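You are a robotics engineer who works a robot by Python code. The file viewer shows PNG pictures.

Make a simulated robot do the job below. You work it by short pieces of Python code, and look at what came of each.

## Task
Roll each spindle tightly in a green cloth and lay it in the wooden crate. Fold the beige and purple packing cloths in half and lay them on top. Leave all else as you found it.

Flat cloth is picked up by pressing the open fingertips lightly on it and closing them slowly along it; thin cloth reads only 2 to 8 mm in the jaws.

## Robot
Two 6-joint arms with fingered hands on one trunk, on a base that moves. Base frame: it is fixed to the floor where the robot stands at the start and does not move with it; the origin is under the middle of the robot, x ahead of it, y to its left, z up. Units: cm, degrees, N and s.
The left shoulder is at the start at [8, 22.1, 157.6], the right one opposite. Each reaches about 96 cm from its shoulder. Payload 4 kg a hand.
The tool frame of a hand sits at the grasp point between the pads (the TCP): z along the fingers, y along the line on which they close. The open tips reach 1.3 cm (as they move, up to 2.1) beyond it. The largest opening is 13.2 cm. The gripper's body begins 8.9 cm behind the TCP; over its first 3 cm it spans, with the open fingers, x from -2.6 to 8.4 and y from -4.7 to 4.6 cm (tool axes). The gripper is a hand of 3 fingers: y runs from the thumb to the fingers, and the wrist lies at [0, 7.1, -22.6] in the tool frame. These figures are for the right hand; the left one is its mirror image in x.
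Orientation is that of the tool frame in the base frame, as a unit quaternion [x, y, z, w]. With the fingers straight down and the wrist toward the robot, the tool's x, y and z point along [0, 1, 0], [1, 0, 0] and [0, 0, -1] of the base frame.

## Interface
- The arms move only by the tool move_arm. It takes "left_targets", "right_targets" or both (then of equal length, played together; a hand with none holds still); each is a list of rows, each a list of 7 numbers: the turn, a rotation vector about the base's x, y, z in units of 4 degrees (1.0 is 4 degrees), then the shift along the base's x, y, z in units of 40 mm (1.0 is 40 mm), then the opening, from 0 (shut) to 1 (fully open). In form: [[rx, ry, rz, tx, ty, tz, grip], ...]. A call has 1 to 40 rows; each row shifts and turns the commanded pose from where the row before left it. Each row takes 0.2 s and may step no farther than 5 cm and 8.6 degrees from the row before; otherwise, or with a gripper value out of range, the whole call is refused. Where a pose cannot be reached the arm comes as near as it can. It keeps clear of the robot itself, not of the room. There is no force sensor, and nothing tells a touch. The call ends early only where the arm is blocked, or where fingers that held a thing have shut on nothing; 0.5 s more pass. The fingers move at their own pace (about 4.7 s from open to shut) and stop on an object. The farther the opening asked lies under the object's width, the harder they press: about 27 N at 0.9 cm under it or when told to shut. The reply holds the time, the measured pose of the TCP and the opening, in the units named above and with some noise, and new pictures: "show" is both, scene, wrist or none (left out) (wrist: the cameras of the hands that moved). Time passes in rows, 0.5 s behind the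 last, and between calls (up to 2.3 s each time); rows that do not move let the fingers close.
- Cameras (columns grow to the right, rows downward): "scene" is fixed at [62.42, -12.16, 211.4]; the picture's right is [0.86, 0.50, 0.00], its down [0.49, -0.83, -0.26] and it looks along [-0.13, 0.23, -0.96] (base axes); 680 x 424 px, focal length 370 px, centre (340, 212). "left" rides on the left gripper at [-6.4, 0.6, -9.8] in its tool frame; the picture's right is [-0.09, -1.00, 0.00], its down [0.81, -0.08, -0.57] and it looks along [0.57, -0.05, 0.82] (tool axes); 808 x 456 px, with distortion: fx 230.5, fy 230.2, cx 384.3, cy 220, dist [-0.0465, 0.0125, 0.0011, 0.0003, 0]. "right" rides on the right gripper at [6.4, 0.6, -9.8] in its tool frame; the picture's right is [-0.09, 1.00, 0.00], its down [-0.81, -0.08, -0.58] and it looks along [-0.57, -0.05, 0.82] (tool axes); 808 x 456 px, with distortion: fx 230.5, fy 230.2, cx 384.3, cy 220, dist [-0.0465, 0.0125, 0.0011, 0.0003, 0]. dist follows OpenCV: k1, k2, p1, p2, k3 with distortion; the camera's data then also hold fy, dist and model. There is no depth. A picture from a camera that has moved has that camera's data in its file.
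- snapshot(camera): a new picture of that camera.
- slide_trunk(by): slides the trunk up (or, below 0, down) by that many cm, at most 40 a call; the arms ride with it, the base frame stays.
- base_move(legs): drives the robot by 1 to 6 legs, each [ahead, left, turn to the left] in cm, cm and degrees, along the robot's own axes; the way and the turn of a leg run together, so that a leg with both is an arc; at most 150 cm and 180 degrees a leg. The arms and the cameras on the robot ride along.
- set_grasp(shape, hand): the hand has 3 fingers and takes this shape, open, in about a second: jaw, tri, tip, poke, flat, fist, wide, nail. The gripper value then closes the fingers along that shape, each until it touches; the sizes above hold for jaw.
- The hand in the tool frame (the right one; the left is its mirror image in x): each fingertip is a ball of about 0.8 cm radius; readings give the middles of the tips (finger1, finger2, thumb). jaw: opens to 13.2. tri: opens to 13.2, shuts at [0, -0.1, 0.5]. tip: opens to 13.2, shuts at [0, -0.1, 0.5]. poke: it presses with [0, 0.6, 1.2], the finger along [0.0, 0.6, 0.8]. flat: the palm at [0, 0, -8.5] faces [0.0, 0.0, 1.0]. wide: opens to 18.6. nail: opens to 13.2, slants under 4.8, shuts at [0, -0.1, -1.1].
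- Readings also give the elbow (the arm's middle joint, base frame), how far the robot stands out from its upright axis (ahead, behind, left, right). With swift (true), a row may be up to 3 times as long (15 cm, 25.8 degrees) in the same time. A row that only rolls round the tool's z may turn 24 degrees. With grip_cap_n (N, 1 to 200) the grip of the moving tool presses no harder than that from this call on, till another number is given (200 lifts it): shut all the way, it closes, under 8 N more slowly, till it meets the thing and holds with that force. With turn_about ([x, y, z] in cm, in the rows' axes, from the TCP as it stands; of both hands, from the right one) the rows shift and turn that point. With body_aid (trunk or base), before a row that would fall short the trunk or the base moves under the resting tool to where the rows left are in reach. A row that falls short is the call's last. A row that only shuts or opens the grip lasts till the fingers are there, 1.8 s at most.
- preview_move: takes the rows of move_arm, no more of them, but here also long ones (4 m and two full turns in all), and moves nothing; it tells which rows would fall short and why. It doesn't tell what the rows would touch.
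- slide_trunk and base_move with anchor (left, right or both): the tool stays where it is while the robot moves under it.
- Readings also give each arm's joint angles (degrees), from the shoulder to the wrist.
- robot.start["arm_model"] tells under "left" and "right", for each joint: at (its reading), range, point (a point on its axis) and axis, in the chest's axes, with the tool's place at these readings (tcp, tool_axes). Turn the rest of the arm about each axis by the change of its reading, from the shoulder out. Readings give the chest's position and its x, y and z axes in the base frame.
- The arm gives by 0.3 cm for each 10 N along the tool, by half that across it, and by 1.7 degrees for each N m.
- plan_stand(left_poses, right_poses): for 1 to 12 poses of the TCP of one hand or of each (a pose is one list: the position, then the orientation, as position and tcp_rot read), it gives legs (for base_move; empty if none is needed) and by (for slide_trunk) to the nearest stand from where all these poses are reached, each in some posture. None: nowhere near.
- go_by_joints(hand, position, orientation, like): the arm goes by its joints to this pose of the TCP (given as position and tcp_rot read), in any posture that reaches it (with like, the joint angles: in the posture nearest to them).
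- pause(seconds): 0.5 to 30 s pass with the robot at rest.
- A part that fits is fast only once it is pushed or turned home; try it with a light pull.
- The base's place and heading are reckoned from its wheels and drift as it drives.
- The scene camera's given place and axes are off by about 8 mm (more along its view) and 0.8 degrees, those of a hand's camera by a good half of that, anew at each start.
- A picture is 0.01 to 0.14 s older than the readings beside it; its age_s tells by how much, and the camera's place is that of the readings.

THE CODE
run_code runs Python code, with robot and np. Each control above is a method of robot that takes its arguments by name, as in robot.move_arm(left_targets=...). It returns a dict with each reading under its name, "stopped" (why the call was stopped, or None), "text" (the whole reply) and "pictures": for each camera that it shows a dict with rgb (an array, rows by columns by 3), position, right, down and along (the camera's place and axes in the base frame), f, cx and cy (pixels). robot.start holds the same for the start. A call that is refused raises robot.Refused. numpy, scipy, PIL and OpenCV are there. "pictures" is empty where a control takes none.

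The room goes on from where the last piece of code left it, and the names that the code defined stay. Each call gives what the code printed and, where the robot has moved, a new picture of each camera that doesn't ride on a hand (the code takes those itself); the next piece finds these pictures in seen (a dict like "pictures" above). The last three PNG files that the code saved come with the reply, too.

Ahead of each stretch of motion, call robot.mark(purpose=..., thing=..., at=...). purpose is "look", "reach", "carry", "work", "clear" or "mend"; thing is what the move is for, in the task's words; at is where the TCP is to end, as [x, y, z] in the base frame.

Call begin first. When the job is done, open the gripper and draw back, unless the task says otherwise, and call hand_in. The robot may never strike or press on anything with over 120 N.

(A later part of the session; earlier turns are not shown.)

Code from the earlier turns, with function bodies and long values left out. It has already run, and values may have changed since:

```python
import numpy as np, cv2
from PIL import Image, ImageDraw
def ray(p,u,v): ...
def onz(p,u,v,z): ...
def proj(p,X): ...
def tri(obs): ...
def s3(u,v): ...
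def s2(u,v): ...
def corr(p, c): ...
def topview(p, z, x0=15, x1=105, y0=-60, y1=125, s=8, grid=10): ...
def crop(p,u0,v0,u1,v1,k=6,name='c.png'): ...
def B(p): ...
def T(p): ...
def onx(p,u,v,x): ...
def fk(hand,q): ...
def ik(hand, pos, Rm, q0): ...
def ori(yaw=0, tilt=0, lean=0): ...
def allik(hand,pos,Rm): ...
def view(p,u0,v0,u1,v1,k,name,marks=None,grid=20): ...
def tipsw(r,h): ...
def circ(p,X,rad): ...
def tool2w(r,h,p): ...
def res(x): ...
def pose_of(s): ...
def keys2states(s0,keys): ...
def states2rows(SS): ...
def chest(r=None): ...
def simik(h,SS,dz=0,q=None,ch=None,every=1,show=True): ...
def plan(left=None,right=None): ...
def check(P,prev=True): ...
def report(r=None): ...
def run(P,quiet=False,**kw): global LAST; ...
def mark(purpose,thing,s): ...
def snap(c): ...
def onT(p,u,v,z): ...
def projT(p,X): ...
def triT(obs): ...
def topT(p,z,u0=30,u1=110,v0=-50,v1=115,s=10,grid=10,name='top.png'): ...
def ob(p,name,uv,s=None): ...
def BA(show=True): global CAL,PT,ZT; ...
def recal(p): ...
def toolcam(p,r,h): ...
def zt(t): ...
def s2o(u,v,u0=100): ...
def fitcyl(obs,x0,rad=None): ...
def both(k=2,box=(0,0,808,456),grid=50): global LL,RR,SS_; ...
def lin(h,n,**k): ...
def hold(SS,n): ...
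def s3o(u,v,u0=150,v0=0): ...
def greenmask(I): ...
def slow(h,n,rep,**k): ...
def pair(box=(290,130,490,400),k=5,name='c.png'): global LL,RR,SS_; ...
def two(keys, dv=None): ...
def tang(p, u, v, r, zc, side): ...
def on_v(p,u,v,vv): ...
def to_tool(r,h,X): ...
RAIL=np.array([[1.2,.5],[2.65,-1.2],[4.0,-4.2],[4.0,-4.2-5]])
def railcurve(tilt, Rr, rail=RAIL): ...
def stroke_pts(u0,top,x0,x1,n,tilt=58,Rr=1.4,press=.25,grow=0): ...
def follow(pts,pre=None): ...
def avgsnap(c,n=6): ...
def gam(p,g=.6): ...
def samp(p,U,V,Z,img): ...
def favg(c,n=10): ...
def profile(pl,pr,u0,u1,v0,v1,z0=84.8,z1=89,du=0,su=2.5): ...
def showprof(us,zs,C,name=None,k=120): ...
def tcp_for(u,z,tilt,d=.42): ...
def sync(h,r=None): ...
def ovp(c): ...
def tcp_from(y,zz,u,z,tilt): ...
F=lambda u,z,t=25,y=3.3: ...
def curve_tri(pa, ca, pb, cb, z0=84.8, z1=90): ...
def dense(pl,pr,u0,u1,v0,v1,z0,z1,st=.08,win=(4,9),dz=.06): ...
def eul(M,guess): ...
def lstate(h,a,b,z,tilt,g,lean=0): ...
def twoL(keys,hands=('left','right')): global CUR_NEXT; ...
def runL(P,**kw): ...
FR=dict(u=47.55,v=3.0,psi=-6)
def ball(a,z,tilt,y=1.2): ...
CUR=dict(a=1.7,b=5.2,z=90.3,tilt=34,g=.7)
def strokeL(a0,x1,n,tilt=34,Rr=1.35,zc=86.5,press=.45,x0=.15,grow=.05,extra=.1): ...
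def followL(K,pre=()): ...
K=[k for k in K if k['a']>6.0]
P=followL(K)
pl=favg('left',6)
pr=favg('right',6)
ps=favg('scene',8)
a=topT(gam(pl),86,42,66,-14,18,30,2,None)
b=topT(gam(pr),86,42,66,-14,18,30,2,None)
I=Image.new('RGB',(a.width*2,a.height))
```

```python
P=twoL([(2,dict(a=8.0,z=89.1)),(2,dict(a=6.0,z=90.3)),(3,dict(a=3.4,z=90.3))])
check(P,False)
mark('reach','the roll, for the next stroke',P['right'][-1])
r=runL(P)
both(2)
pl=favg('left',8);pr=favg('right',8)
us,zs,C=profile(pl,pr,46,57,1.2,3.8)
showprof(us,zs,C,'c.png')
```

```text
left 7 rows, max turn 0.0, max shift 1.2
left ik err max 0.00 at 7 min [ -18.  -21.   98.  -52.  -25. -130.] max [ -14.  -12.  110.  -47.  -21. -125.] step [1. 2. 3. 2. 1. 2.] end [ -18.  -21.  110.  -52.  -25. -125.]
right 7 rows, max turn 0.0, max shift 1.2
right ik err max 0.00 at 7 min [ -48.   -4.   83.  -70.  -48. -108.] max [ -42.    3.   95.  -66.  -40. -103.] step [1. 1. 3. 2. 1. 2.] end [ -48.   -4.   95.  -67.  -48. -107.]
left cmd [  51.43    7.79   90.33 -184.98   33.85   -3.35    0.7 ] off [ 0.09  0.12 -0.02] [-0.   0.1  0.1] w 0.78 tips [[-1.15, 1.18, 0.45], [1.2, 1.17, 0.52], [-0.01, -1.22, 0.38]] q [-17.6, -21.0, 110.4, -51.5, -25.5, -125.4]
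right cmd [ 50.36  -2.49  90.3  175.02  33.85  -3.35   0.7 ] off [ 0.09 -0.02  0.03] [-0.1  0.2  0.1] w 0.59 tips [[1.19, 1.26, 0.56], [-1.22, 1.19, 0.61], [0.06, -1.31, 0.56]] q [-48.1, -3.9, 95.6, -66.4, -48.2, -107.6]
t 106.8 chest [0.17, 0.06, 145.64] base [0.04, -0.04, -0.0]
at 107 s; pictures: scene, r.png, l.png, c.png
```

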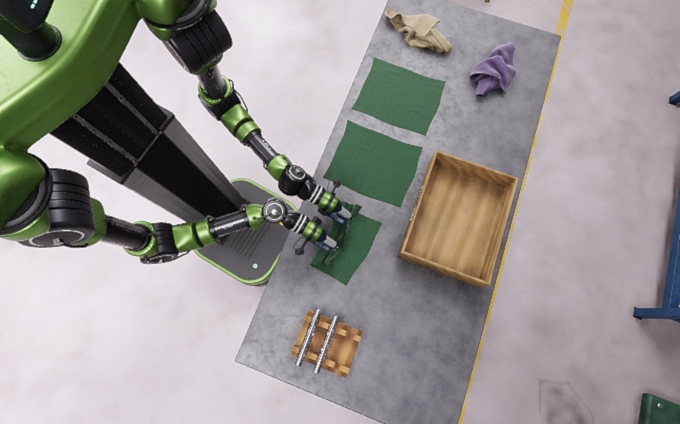

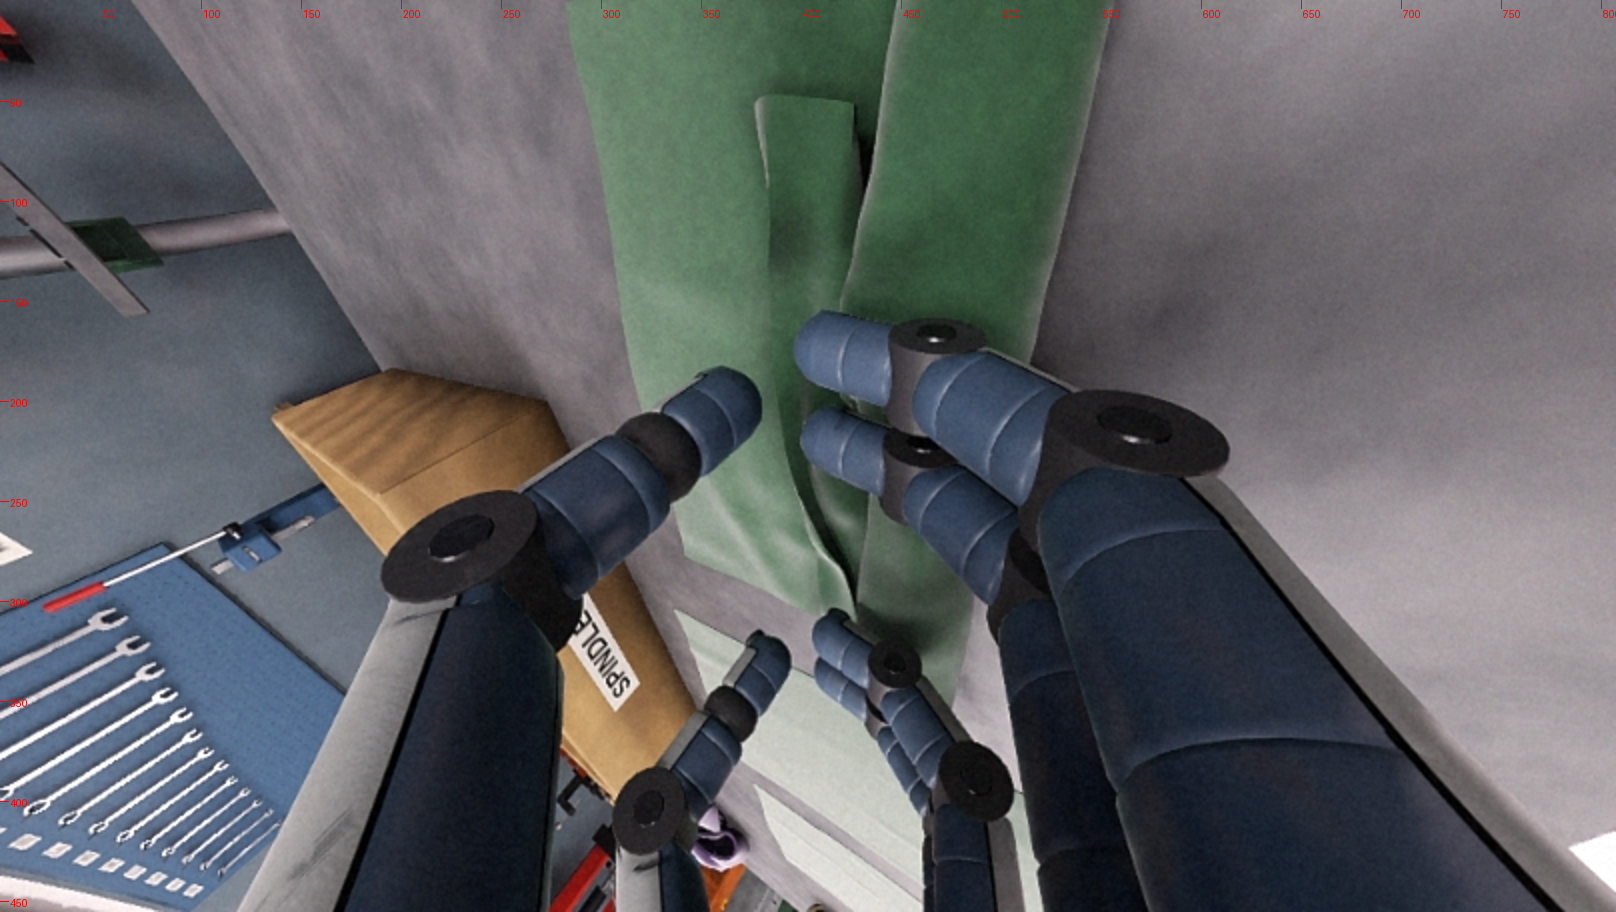

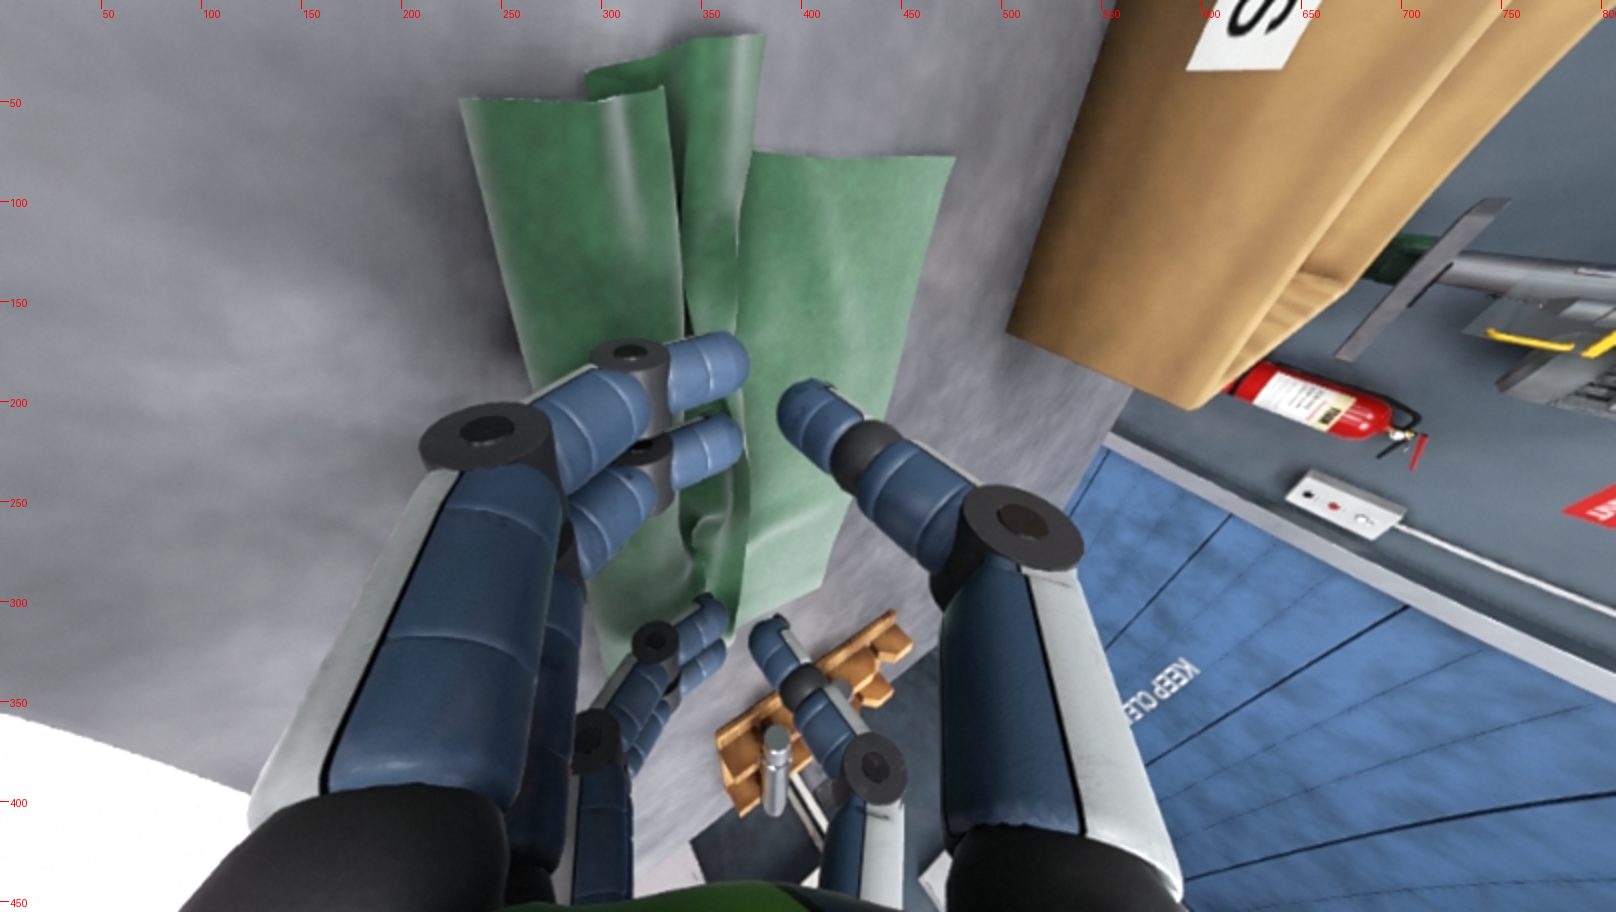

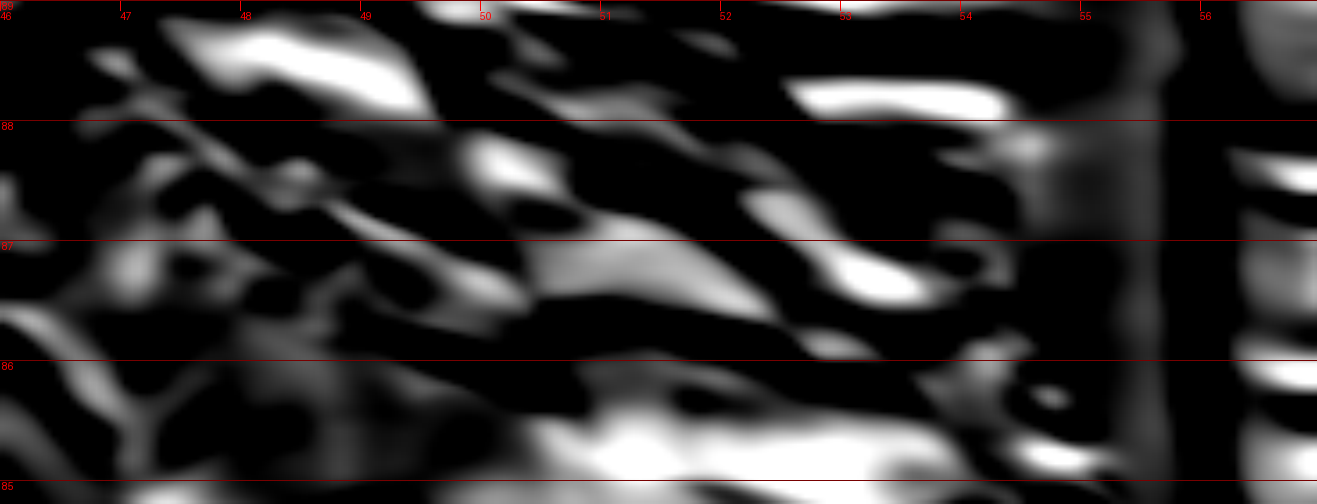

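```python
a=topT(gam(pl),86.5,42,66,-14,18,30,2,None);b=topT(gam(pr),86.5,42,66,-14,18,30,2,None)
I=Image.new('RGB',(a.width*2,a.height));I.paste(a,(0,0));I.paste(b,(a.width,0));I.save('c.png')
ps=favg('scene',8);topT(gam(ps,.7),86,40,68,-16,20,30,2,'top.png')
print(T(pl['position']),T(pr['position']))
for p,pts,side in ((pl,[(460,100),(490,230),(530,380),(597,610)],-1),(pr,[(1108,5),(1075,170),(1035,350),(968,620),(955,700)],-1),(pl,[(665,90),(678,200),(686,330),(680,500),(690,560)],1),(pr,[(893,5),(873,170),(842,305),(868,500),(857,600)],1)):
    print([tang(p,*s2(*q),1.35,86.5,side) for q in pts])
```

```text
[46.51883054 14.440543   98.03989807] [45.19889784 -7.1698738  97.27661706]
[(np.float64(48.89), np.float64(14.2)), (np.float64(48.69), np.float64(12.0)), (np.float64(48.47), np.float64(8.4)), (np.float64(47.93), np.float64(-1.6))]
[(np.float64(47.18), np.float64(-8.4)), (np.float64(47.31), np.float64(-6.2)), (np.float64(47.6), np.float64(-2.6)), (np.float64(48.5), np.float64(7.5)), (np.float64(48.69), np.float64(13.0))]
[(np.float64(50.08), np.float64(14.3)), (np.float64(50.14), np.float64(12.2)), (np.float64(50.01), np.float64(8.9)), (np.float64(49.11), np.float64(2.7)), (np.float64(49.13), np.float64(-0.8))]
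[(np.float64(47.78), np.float64(-9.2)), (np.float64(48.32), np.float64(-6.7)), (np.float64(49.33), np.float64(-3.8)), (np.float64(49.05), np.float64(2.4)), (np.float64(49.81), np.float64(7.5))]
at 107 s; pictures: c.png, top.png
```

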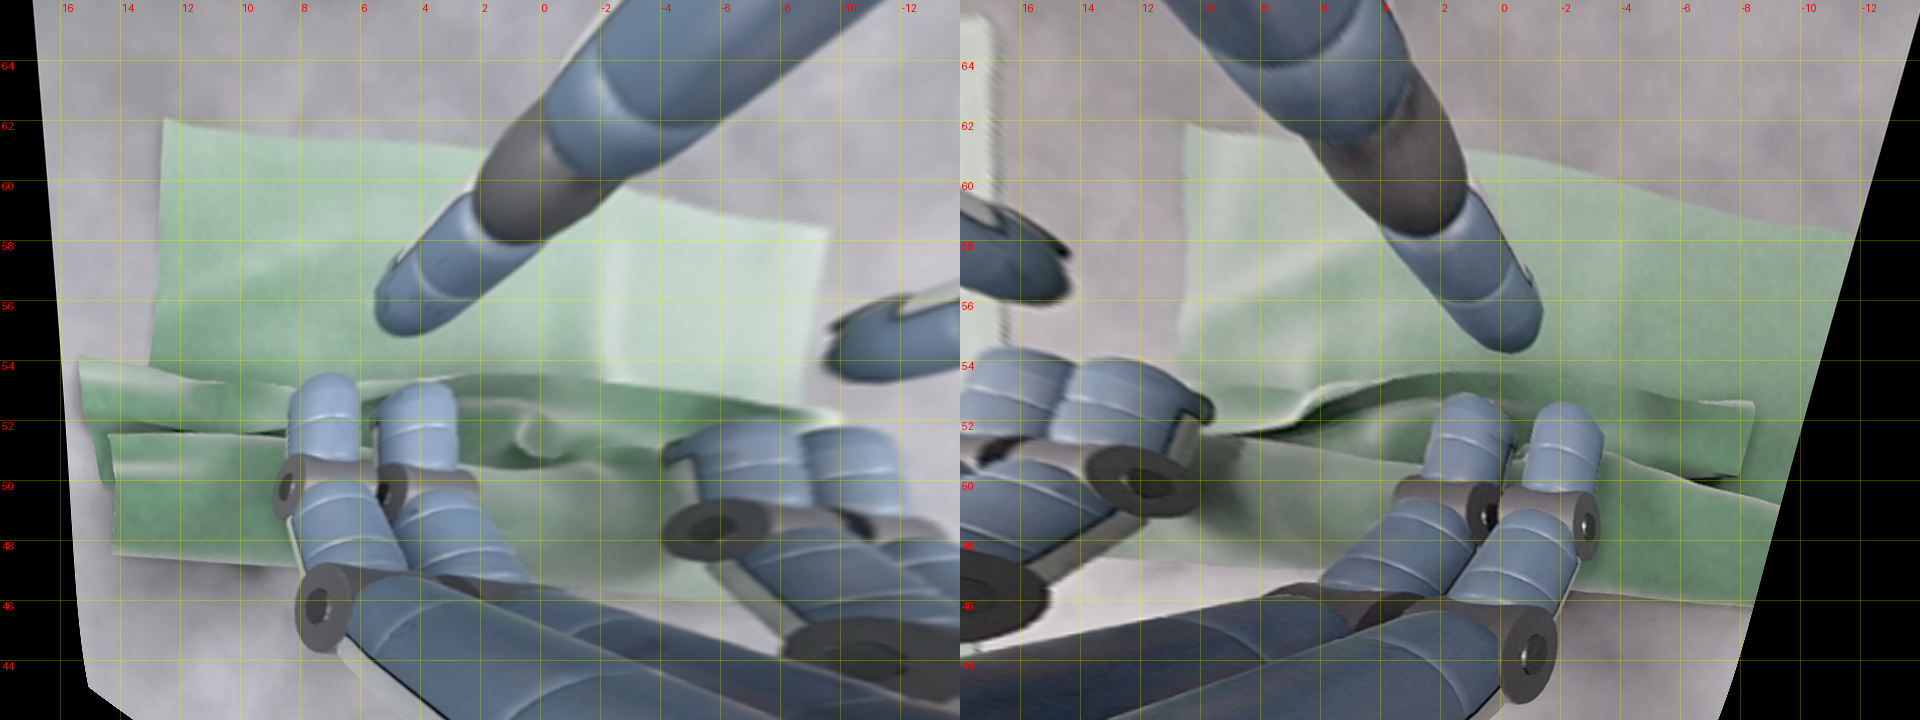

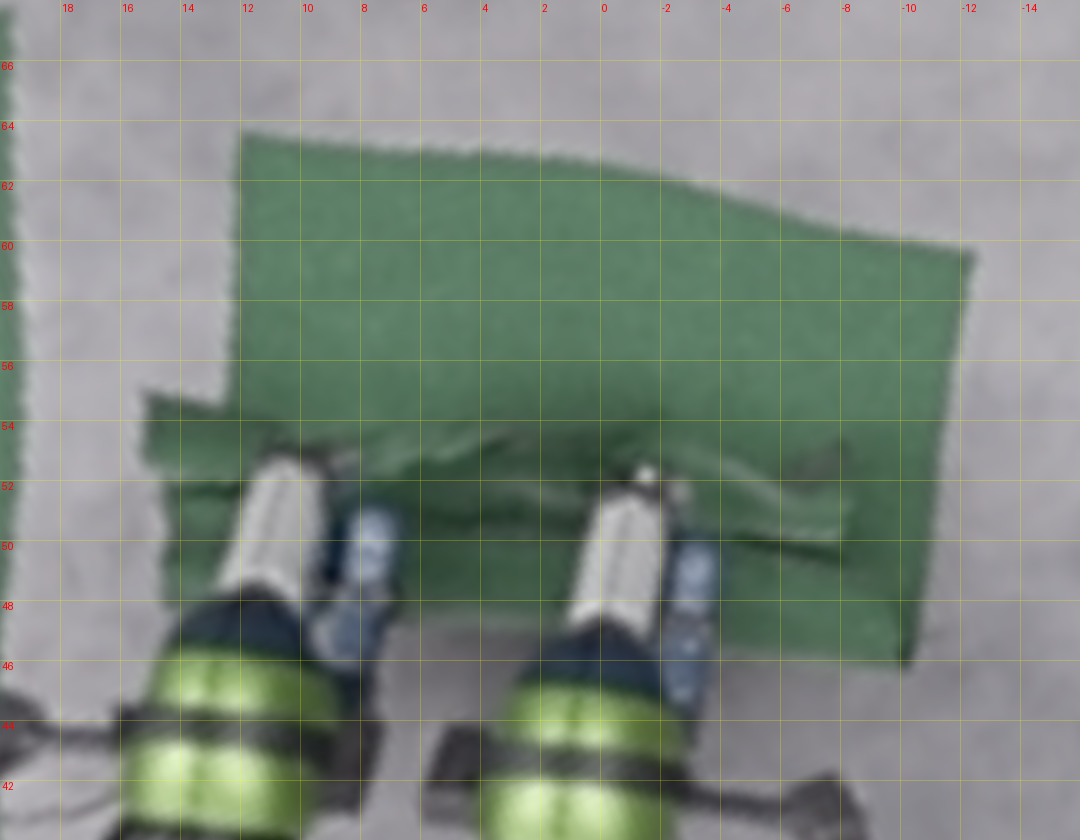

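```python
def railtab(rail=RAIL,r=.8):
    # along the rail's surface: arc s, normal angle theta (beta=theta-tilt), centre-line point (y,z)
    out=[];s=0;tp=None
    for a,b in zip(rail[:-1],rail[1:]):
        d=b-a;L=np.linalg.norm(d);th=np.arctan2(-d[1],d[0])
        if tp is None:
            for t in np.linspace(th-.8,th,12)[:-1]: out.append([r*(t-th),t,*a])
        else:
            for t in np.linspace(tp,th,10)[1:]:
                s+=r*(th-tp)/9;out.append([s,t,*a])
        for x in np.linspace(0,1,30)[0 if tp is None else 1:]: out.append([s+x*L,th,*(a+x*d)])
        s+=L;tp=th
    return np.array(out)
RT_=railtab()
def railpose(s,tilt,a,zc,Rr):
    th,y,z=[np.interp(s,RT_[:,0],RT_[:,i]) for i in(1,2,3)];be=th-np.radians(tilt)
    d=tcp_from(y,z,a+(Rr+.8)*np.sin(be),zc+(Rr+.8)*np.cos(be),tilt);return dict(a=float(d['u']),z=float(d['z']),tilt=float(tilt)),be
def strokeV(a0,ss,tilts,zcs,Rr=1.35,verbose=True):
    K=[];be0=None
    for s,t,zc in zip(ss,tilts,zcs):
        _,be=railpose(s,t,0,zc,Rr)
        if be0 is None: be0=be
        a=a0+s-ss[0]+Rr*(be-be0);k,_=railpose(s,t,a,zc,Rr);K.append(k)
        if verbose: print('s %.2f beta %.0f roll a %.2f'%(s,np.degrees(be),a),{q:round(v,2) for q,v in k.items()})
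    return K
print(np.degrees(RT_[[12,60,-1],1]),RT_[[11,40,49,78],0])
FR.update(u=48.1,v=3.0,psi=-5);CUR['a']=2.85
ss=[.3,.55,.95,1.4,1.8,2.1,2.3,2.45,2.75,3.2,3.7,4.2,4.7,5.15,5.5,5.7]
ti=[33,33,33,33.5,35,38,42,46,49,50,50,50,50,50,50,50]
zc=86.5-.62+np.interp(ss,[1.2,3,5.7],[0,.22,.3])
K=strokeV(0,ss,ti,zc)
P=followL(K[1:],pre=[(2,dict(a=K[0]['a'],z=K[0]['z']+.9,tilt=33)),(2,K[0])])
check(P)
```

```text
[49.53777251 65.77225468 90.        ] [0.         2.2343903  2.46106643 5.75082326]
s 0.30 beta 17 roll a 0.00 {'a': 1.63, 'z': 88.93, 'tilt': 33.0}
s 0.55 beta 17 roll a 0.25 {'a': 2.12, 'z': 88.86, 'tilt': 33.0}
s 0.95 beta 17 roll a 0.65 {'a': 2.91, 'z': 88.74, 'tilt': 33.0}
s 1.40 beta 16 roll a 1.09 {'a': 3.75, 'z': 88.66, 'tilt': 33.5}
s 1.80 beta 15 roll a 1.45 {'a': 4.43, 'z': 88.68, 'tilt': 35.0}
s 2.10 beta 12 roll a 1.68 {'a': 4.81, 'z': 88.81, 'tilt': 38.0}
s 2.30 beta 12 roll a 1.90 {'a': 5.13, 'z': 89.0, 'tilt': 42.0}
s 2.45 beta 19 roll a 2.21 {'a': 5.61, 'z': 89.14, 'tilt': 46.0}
s 2.75 beta 17 roll a 2.46 {'a': 6.0, 'z': 89.26, 'tilt': 49.0}
s 3.20 beta 16 roll a 2.88 {'a': 6.8, 'z': 89.23, 'tilt': 50.0}
s 3.70 beta 16 roll a 3.38 {'a': 7.78, 'z': 89.11, 'tilt': 50.0}
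s 4.20 beta 16 roll a 3.88 {'a': 8.76, 'z': 88.99, 'tilt': 50.0}
s 4.70 beta 16 roll a 4.38 {'a': 9.74, 'z': 88.87, 'tilt': 50.0}
s 5.15 beta 16 roll a 4.83 {'a': 10.63, 'z': 88.76, 'tilt': 50.0}
s 5.50 beta 16 roll a 5.18 {'a': 11.31, 'z': 88.68, 'tilt': 50.0}
s 5.70 beta 16 roll a 5.38 {'a': 11.71, 'z': 88.63, 'tilt': 50.0}
left 19 rows, max turn 4.0, max shift 1.0
left ik err max 0.00 at 18 min [ -19.  -22.   89. -121.  -28. -125.] max [-14. -10. 111. -52. -21. -57.] step [ 1.  1.  2. 16.  2. 16.] end [ -14.  -10.   89. -121.  -21.  -57.]
right 19 rows, max turn 4.0, max shift 1.0
right ik err max 0.00 at 18 min [ -49.   -5.   73. -105.  -48. -108.] max [-42.   5.  96. -65. -40. -71.] step [1. 1. 2. 8. 1. 8.] end [ -42.    5.   73. -105.  -40.  -71.]
every row is in reach
left fingertips at the last pose, as now bent (base frame): [[57.9, 17.6, 87.4], [58.1, 15.2, 87.4], [59.5, 16.5, 89.4]]
right fingertips at the last pose, as now bent (base frame): [[58.9, 4.8, 87.4], [58.7, 7.2, 87.4], [60.3, 6.1, 89.4]]
at 107 s; pictures: scene
```

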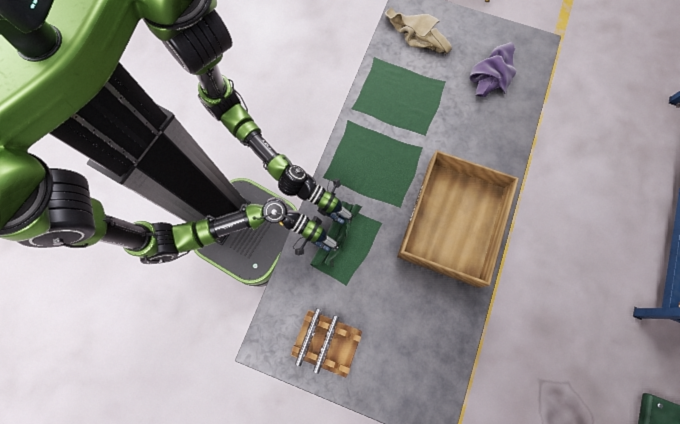

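```python
ss=[.3,.55,.95,1.35,1.7,1.95,2.15,2.28,2.38,2.47,2.65,2.9,3.2,3.7,4.2,4.7,5.15,5.5,5.7]
ti=[33,33,33,33.5,35,37,39.5,42,44.5,47,49,50,50,50,50,50,50,50,50]
zc=86.5-.62+np.interp(ss,[1.2,3,5.7],[0,.15,.25])
K=strokeV(0,ss,ti,zc,verbose=False)
P=followL(K[1:13],pre=[(2,dict(a=K[0]['a'],z=K[0]['z']+.8,tilt=33)),(2,K[0])])
mark('work','roll the spindle in the green cloth',P['right'][-1])
r=runL(P)
both(2)
```

```text
left cmd [  55.29    7.56   89.19 -183.22   49.89   -3.83    0.7 ] off [-0.04  0.09  0.42] [-0.   0.5  0.1] w 0.66 tips [[-1.21, 1.17, 0.6], [1.24, 1.19, 0.53], [-0.01, -1.22, 0.38]] q [-17.6, -18.1, 97.6, -113.9, -23.7, -64.0]
right cmd [ 54.39  -2.73  89.16 176.78  49.89  -3.83   0.7 ] off [-0.03  0.08  0.47] [0.3 0.2 0. ] w 0.66 tips [[1.2, 1.27, 0.63], [-1.13, 1.01, 0.47], [0.06, -1.31, 0.56]] q [-47.2, -1.6, 82.3, -99.4, -44.1, -76.6]
t 110.5 chest [-0.05, 0.01, 145.64] base [0.04, -0.04, -0.0]
at 111 s; pictures: scene, r.png, l.png
```

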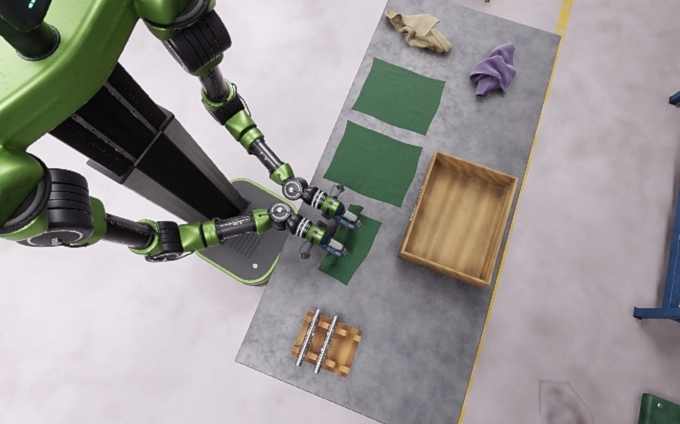

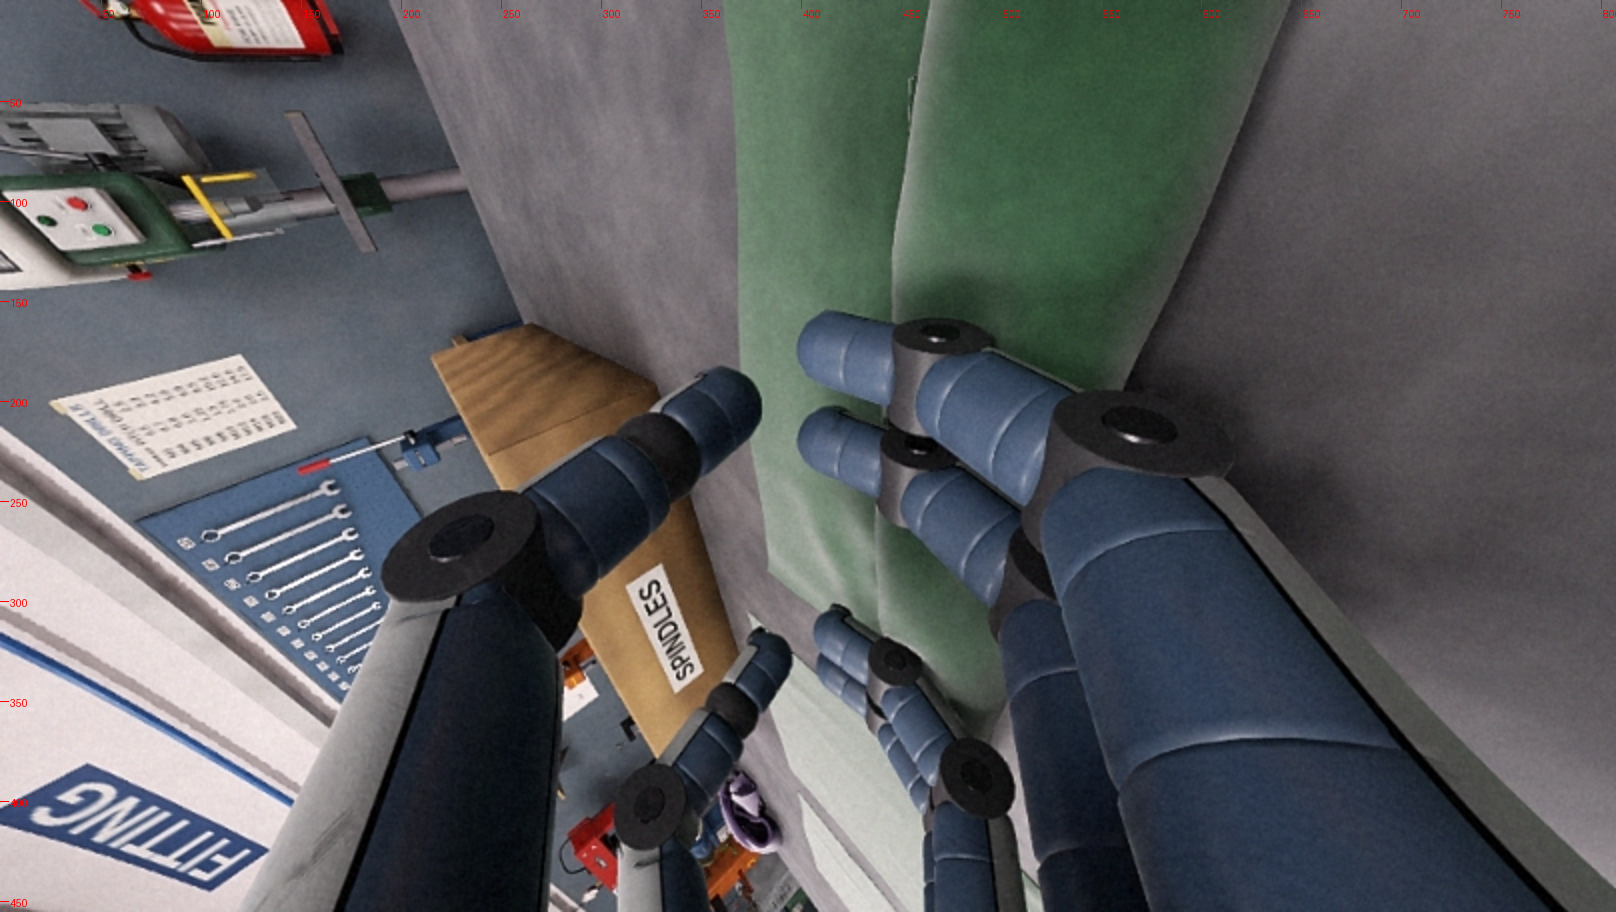

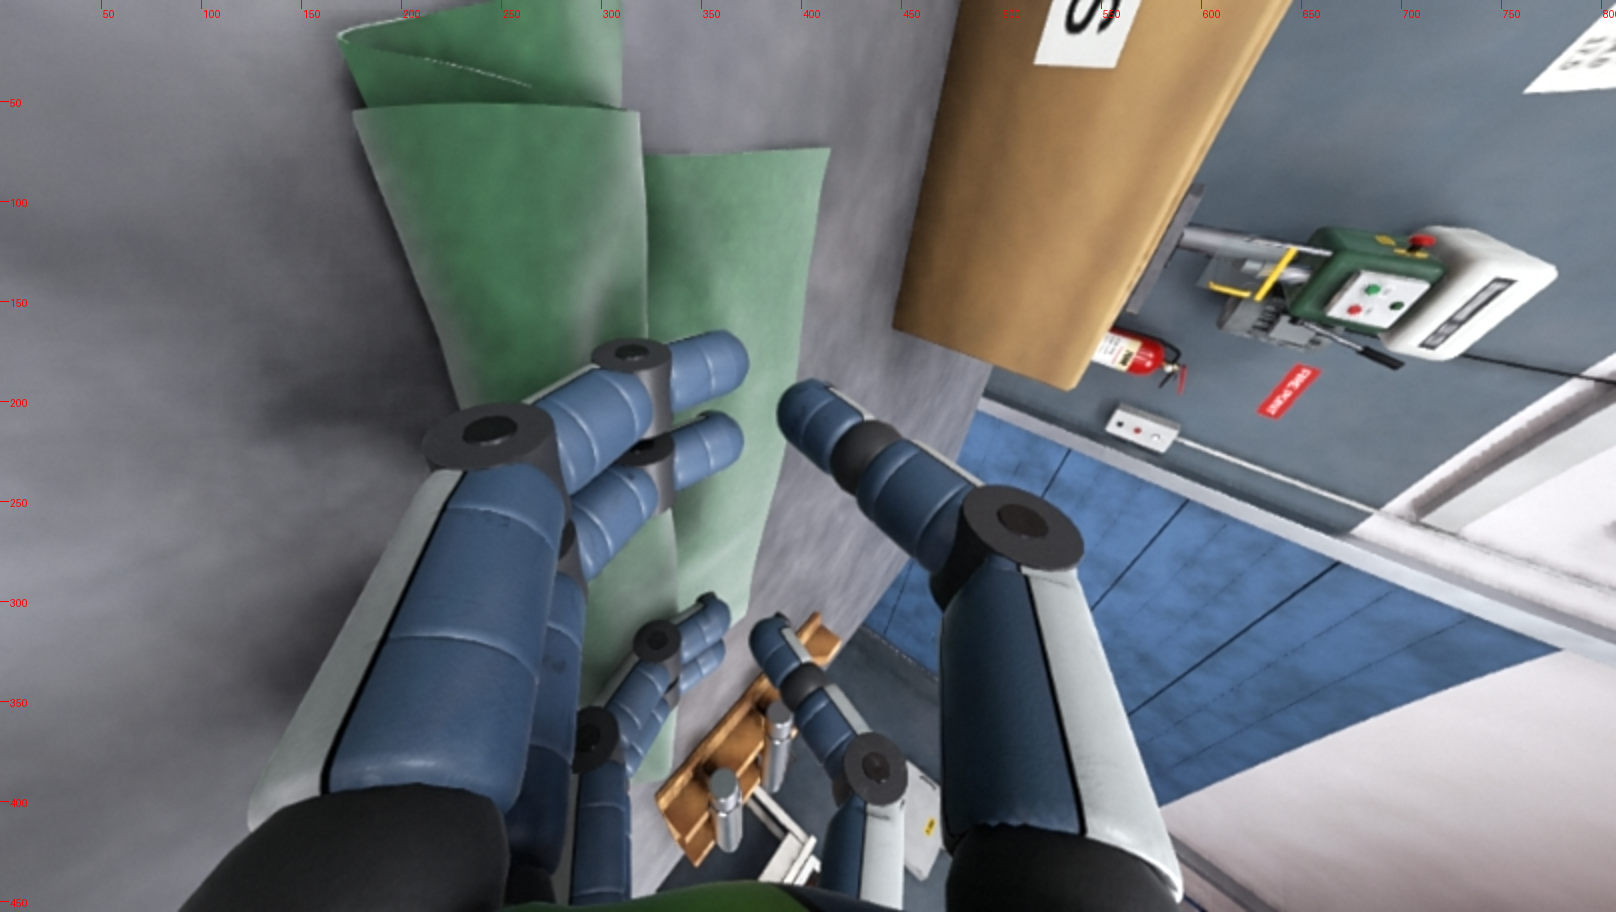

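```python
def tangs(p,pts,side,r=1.35,zc=86.6): print([tuple(float(x) for x in tang(p,*s2(*q),r,zc,side)) for q in pts])
tangs(LL,[(355,115),(410,270),(462,400)],-1);tangs(RR,[(1288,5),(1215,200),(1128,385),(1005,700)],-1)
tangs(LL,[(640,115),(647,300),(677,560),(672,770)],1);tangs(RR,[(930,5),(893,250),(877,580)],1)
print(onT(LL,*s2(829,149),85.2),onT(RR,*s2(770,572),85.2))
a=topT(gam(LL),86.5,42,66,-14,18,30,2,None);b=topT(gam(RR),86.5,42,66,-14,18,30,2,None)
I=Image.new('RGB',(a.width*2,a.height));I.paste(a,(0,0));I.paste(b,(a.width,0));I.save('c.png')
print(T(LL['position']),T(RR['position']))
```

```text
[(51.6, 13.7), (51.47, 11.6), (51.4, 9.1)]
[(50.07, -8.0), (50.14, -6.1), (50.53, -3.3), (51.27, 7.4)]
[(53.17, 13.7), (52.85, 10.3), (52.73, 1.2), (50.44, -16.3)]
[(51.36, -9.0), (52.07, -5.5), (52.74, 3.9)]
[63.65570504 12.40214837 85.2       ] [63.52649497 12.73671638 85.2       ]
[48.21746788 14.27095796 95.53097308] [47.45845162 -7.27505619 94.95895725]
at 111 s; pictures: c.png
```

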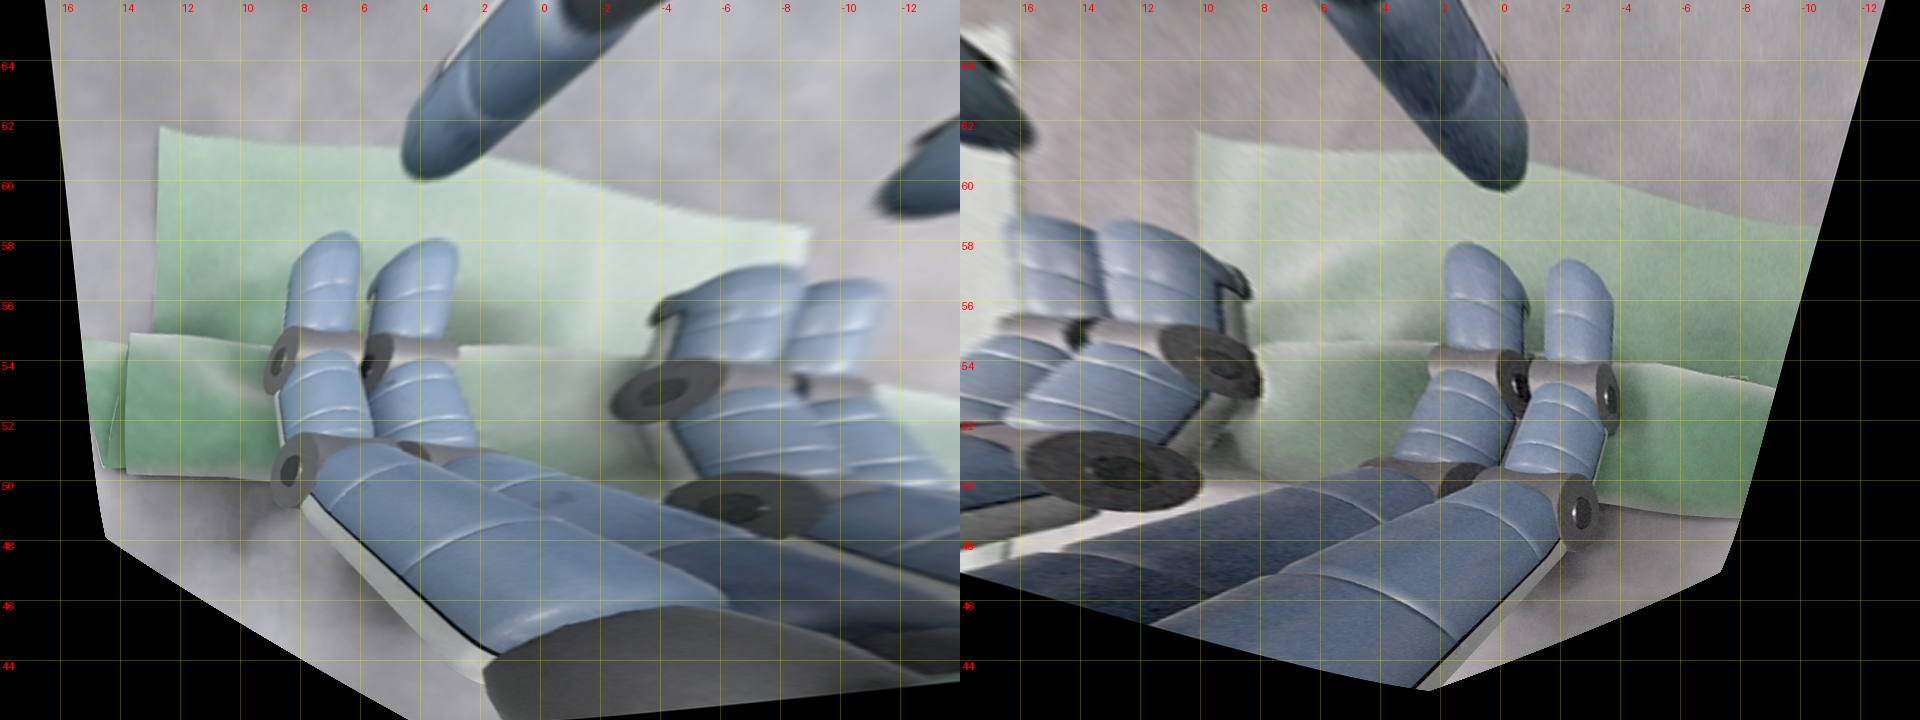

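```python
K2=[dict(k,z=k['z']+d) for k,d in zip(K[13:],[.05,.1,.12,.12,.12,.12])]
P=followL(K2)
r=runL(P)
both(2)
```

```text
left cmd [  60.17    7.13   88.73 -183.22   49.89   -3.83    0.7 ] off [0.08 0.17 0.16] [-0.1  0.8  0.3] w 0.78 tips [[-1.25, 1.19, 0.52], [1.27, 1.23, 0.46], [-0.01, -1.22, 0.38]] q [-13.9, -11.0, 90.7, -116.9, -20.3, -61.1]
right cmd [ 59.28  -3.16  88.7  176.78  49.89  -3.83   0.7 ] off [0.1  0.09 0.3 ] [ 0.3  0.5 -0.2] w 0.62 tips [[1.22, 1.17, 0.59], [-1.16, 1.35, 0.66], [0.06, -1.31, 0.56]] q [-42.3, 4.8, 74.2, -102.7, -39.8, -72.9]
t 112.3 chest [0.07, 0.04, 145.64] base [0.04, -0.04, -0.0]
at 112 s; pictures: scene, r.png, l.png
```

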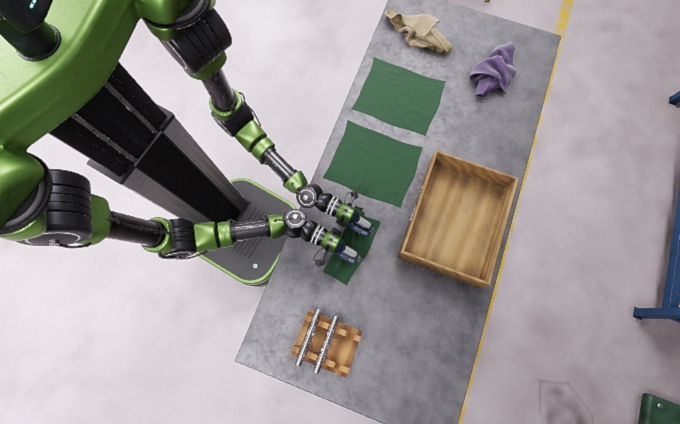

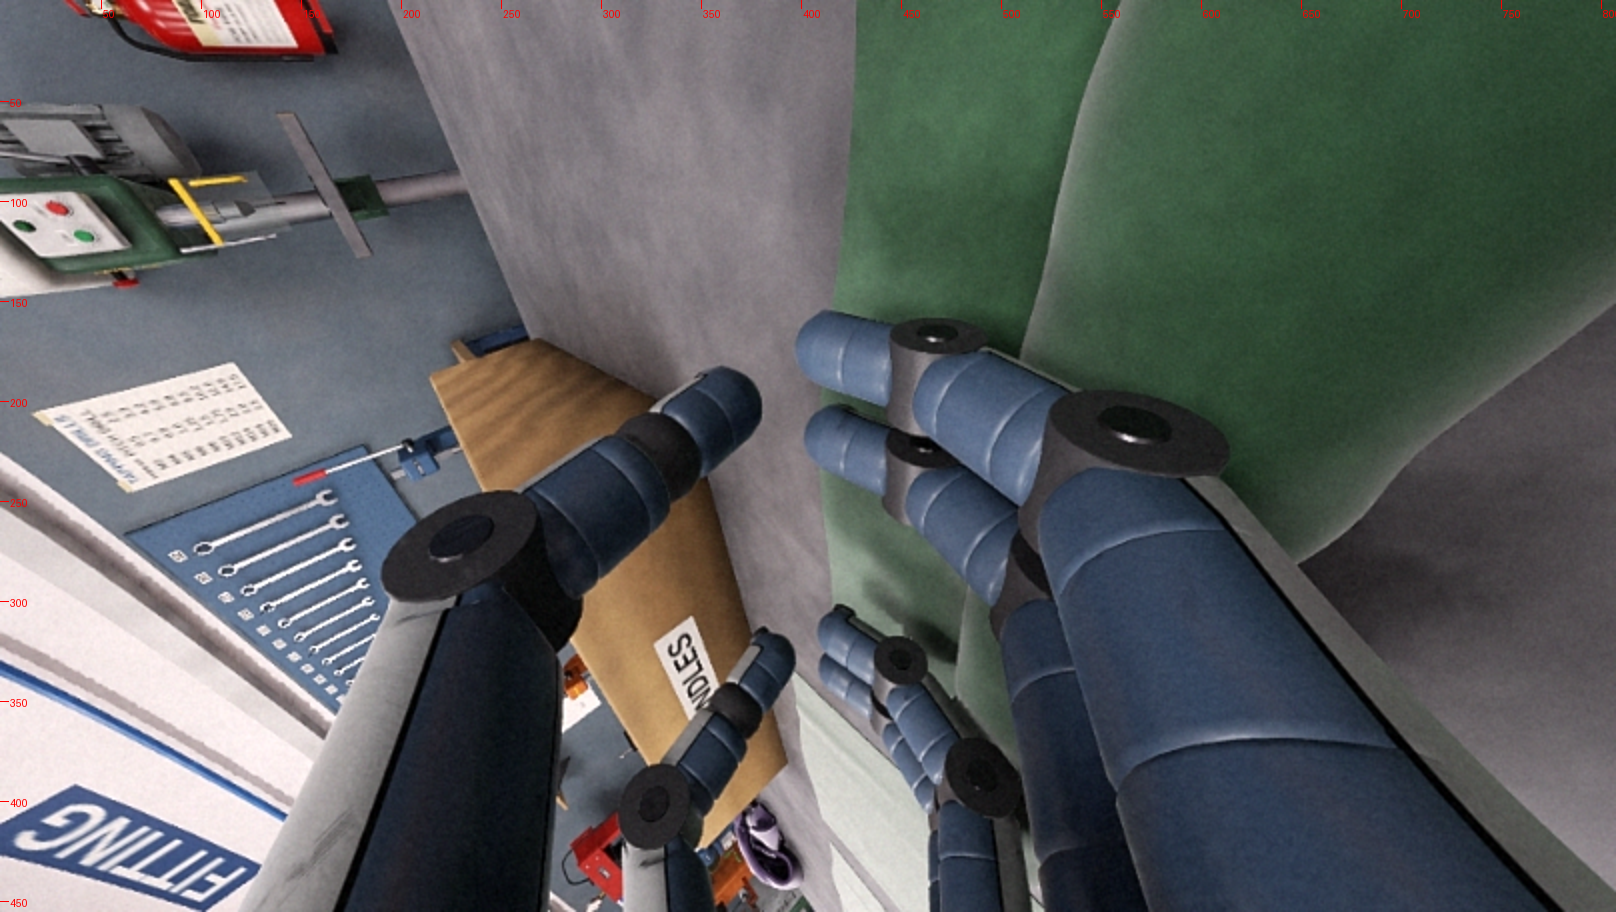

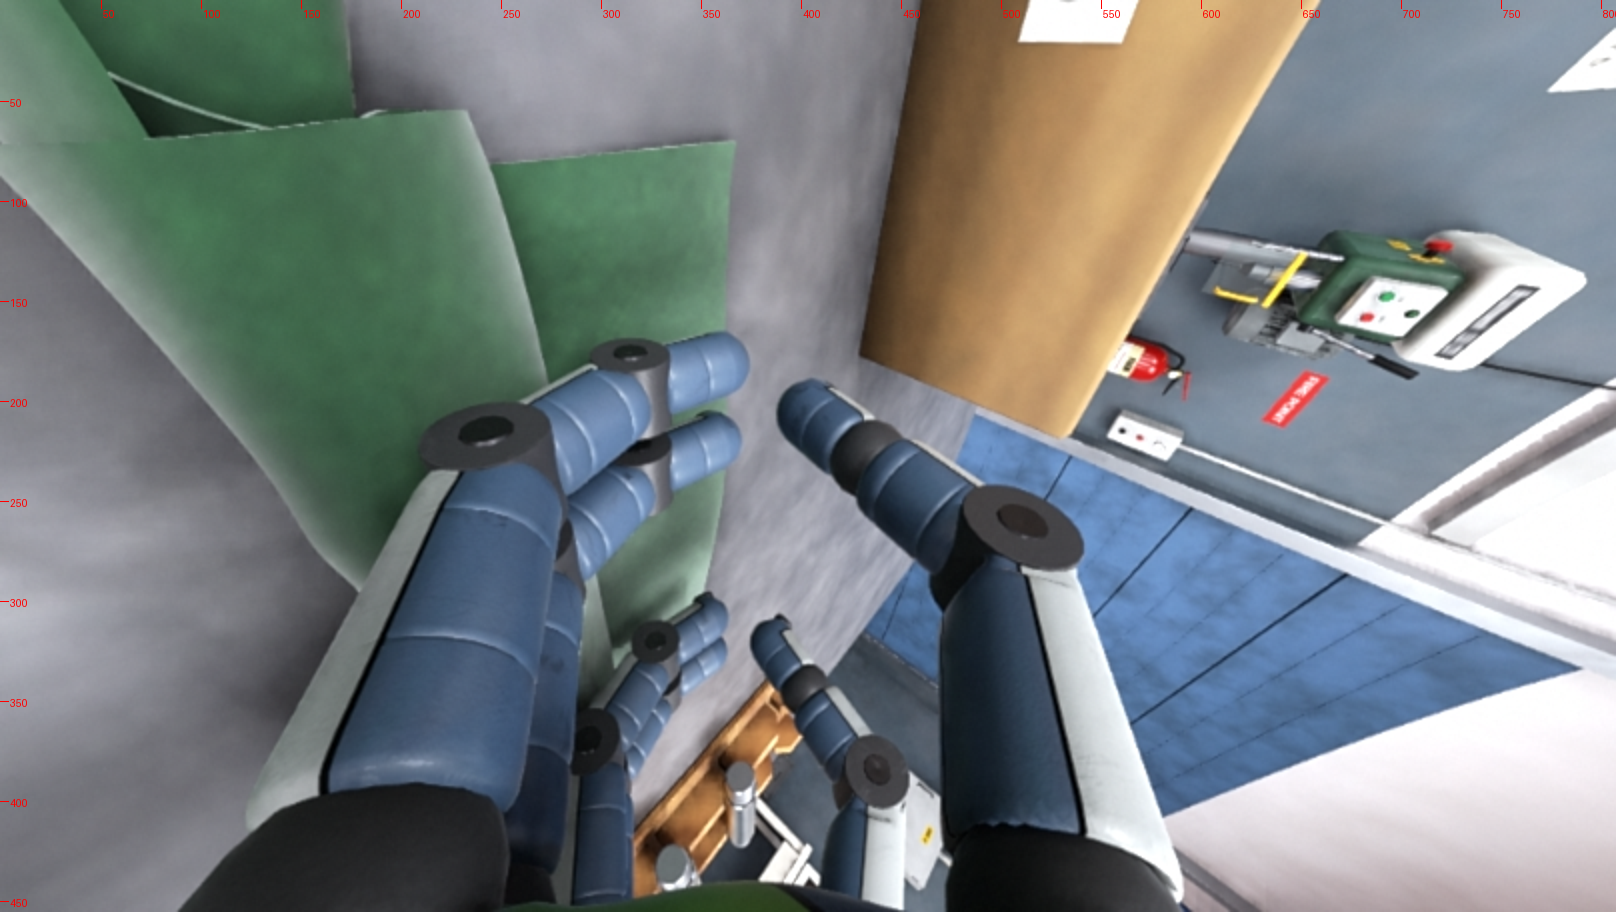

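```python
tangs(LL,[(2,180),(150,340),(300,520),(358,590)],-1);tangs(RR,[(1612,305),(1420,450),(1300,562)],-1)
tangs(LL,[(468,113),(520,250),(545,380),(610,650)],1);tangs(RR,[(1120,5),(1065,170),(1022,350),(957,660)],1)
print(onT(LL,*s2(735,141),85.2))
a=topT(gam(LL),86.5,42,66,-14,18,30,2,None);b=topT(gam(RR),86.5,42,66,-14,18,30,2,None)
I=Image.new('RGB',(a.width*2,a.height));I.paste(a,(0,0));I.paste(b,(a.width,0));I.save('c.png')
print(T(LL['position']),T(RR['position']))
ps=favg('scene',8);topT(gam(ps,.7),86,40,68,-16,20,30,2,'top.png')
```

```text
[(53.64, 12.9), (53.59, 11.4), (53.5, 8.5), (53.46, 6.7)]
[(52.36, -5.7), (52.64, -4.1), (52.9, -2.2)]
[(54.92, 13.4), (55.11, 11.6), (54.92, 9.3), (54.39, -0.4)]
[(53.61, -8.7), (53.92, -7.1), (54.17, -4.6), (54.67, 4.2)]
[63.17518932 12.58358793 85.2       ]
[53.24344089 13.91416428 94.83034195] [52.47497177 -7.69498546 94.35440398]
at 114 s; pictures: c.png, top.png
```

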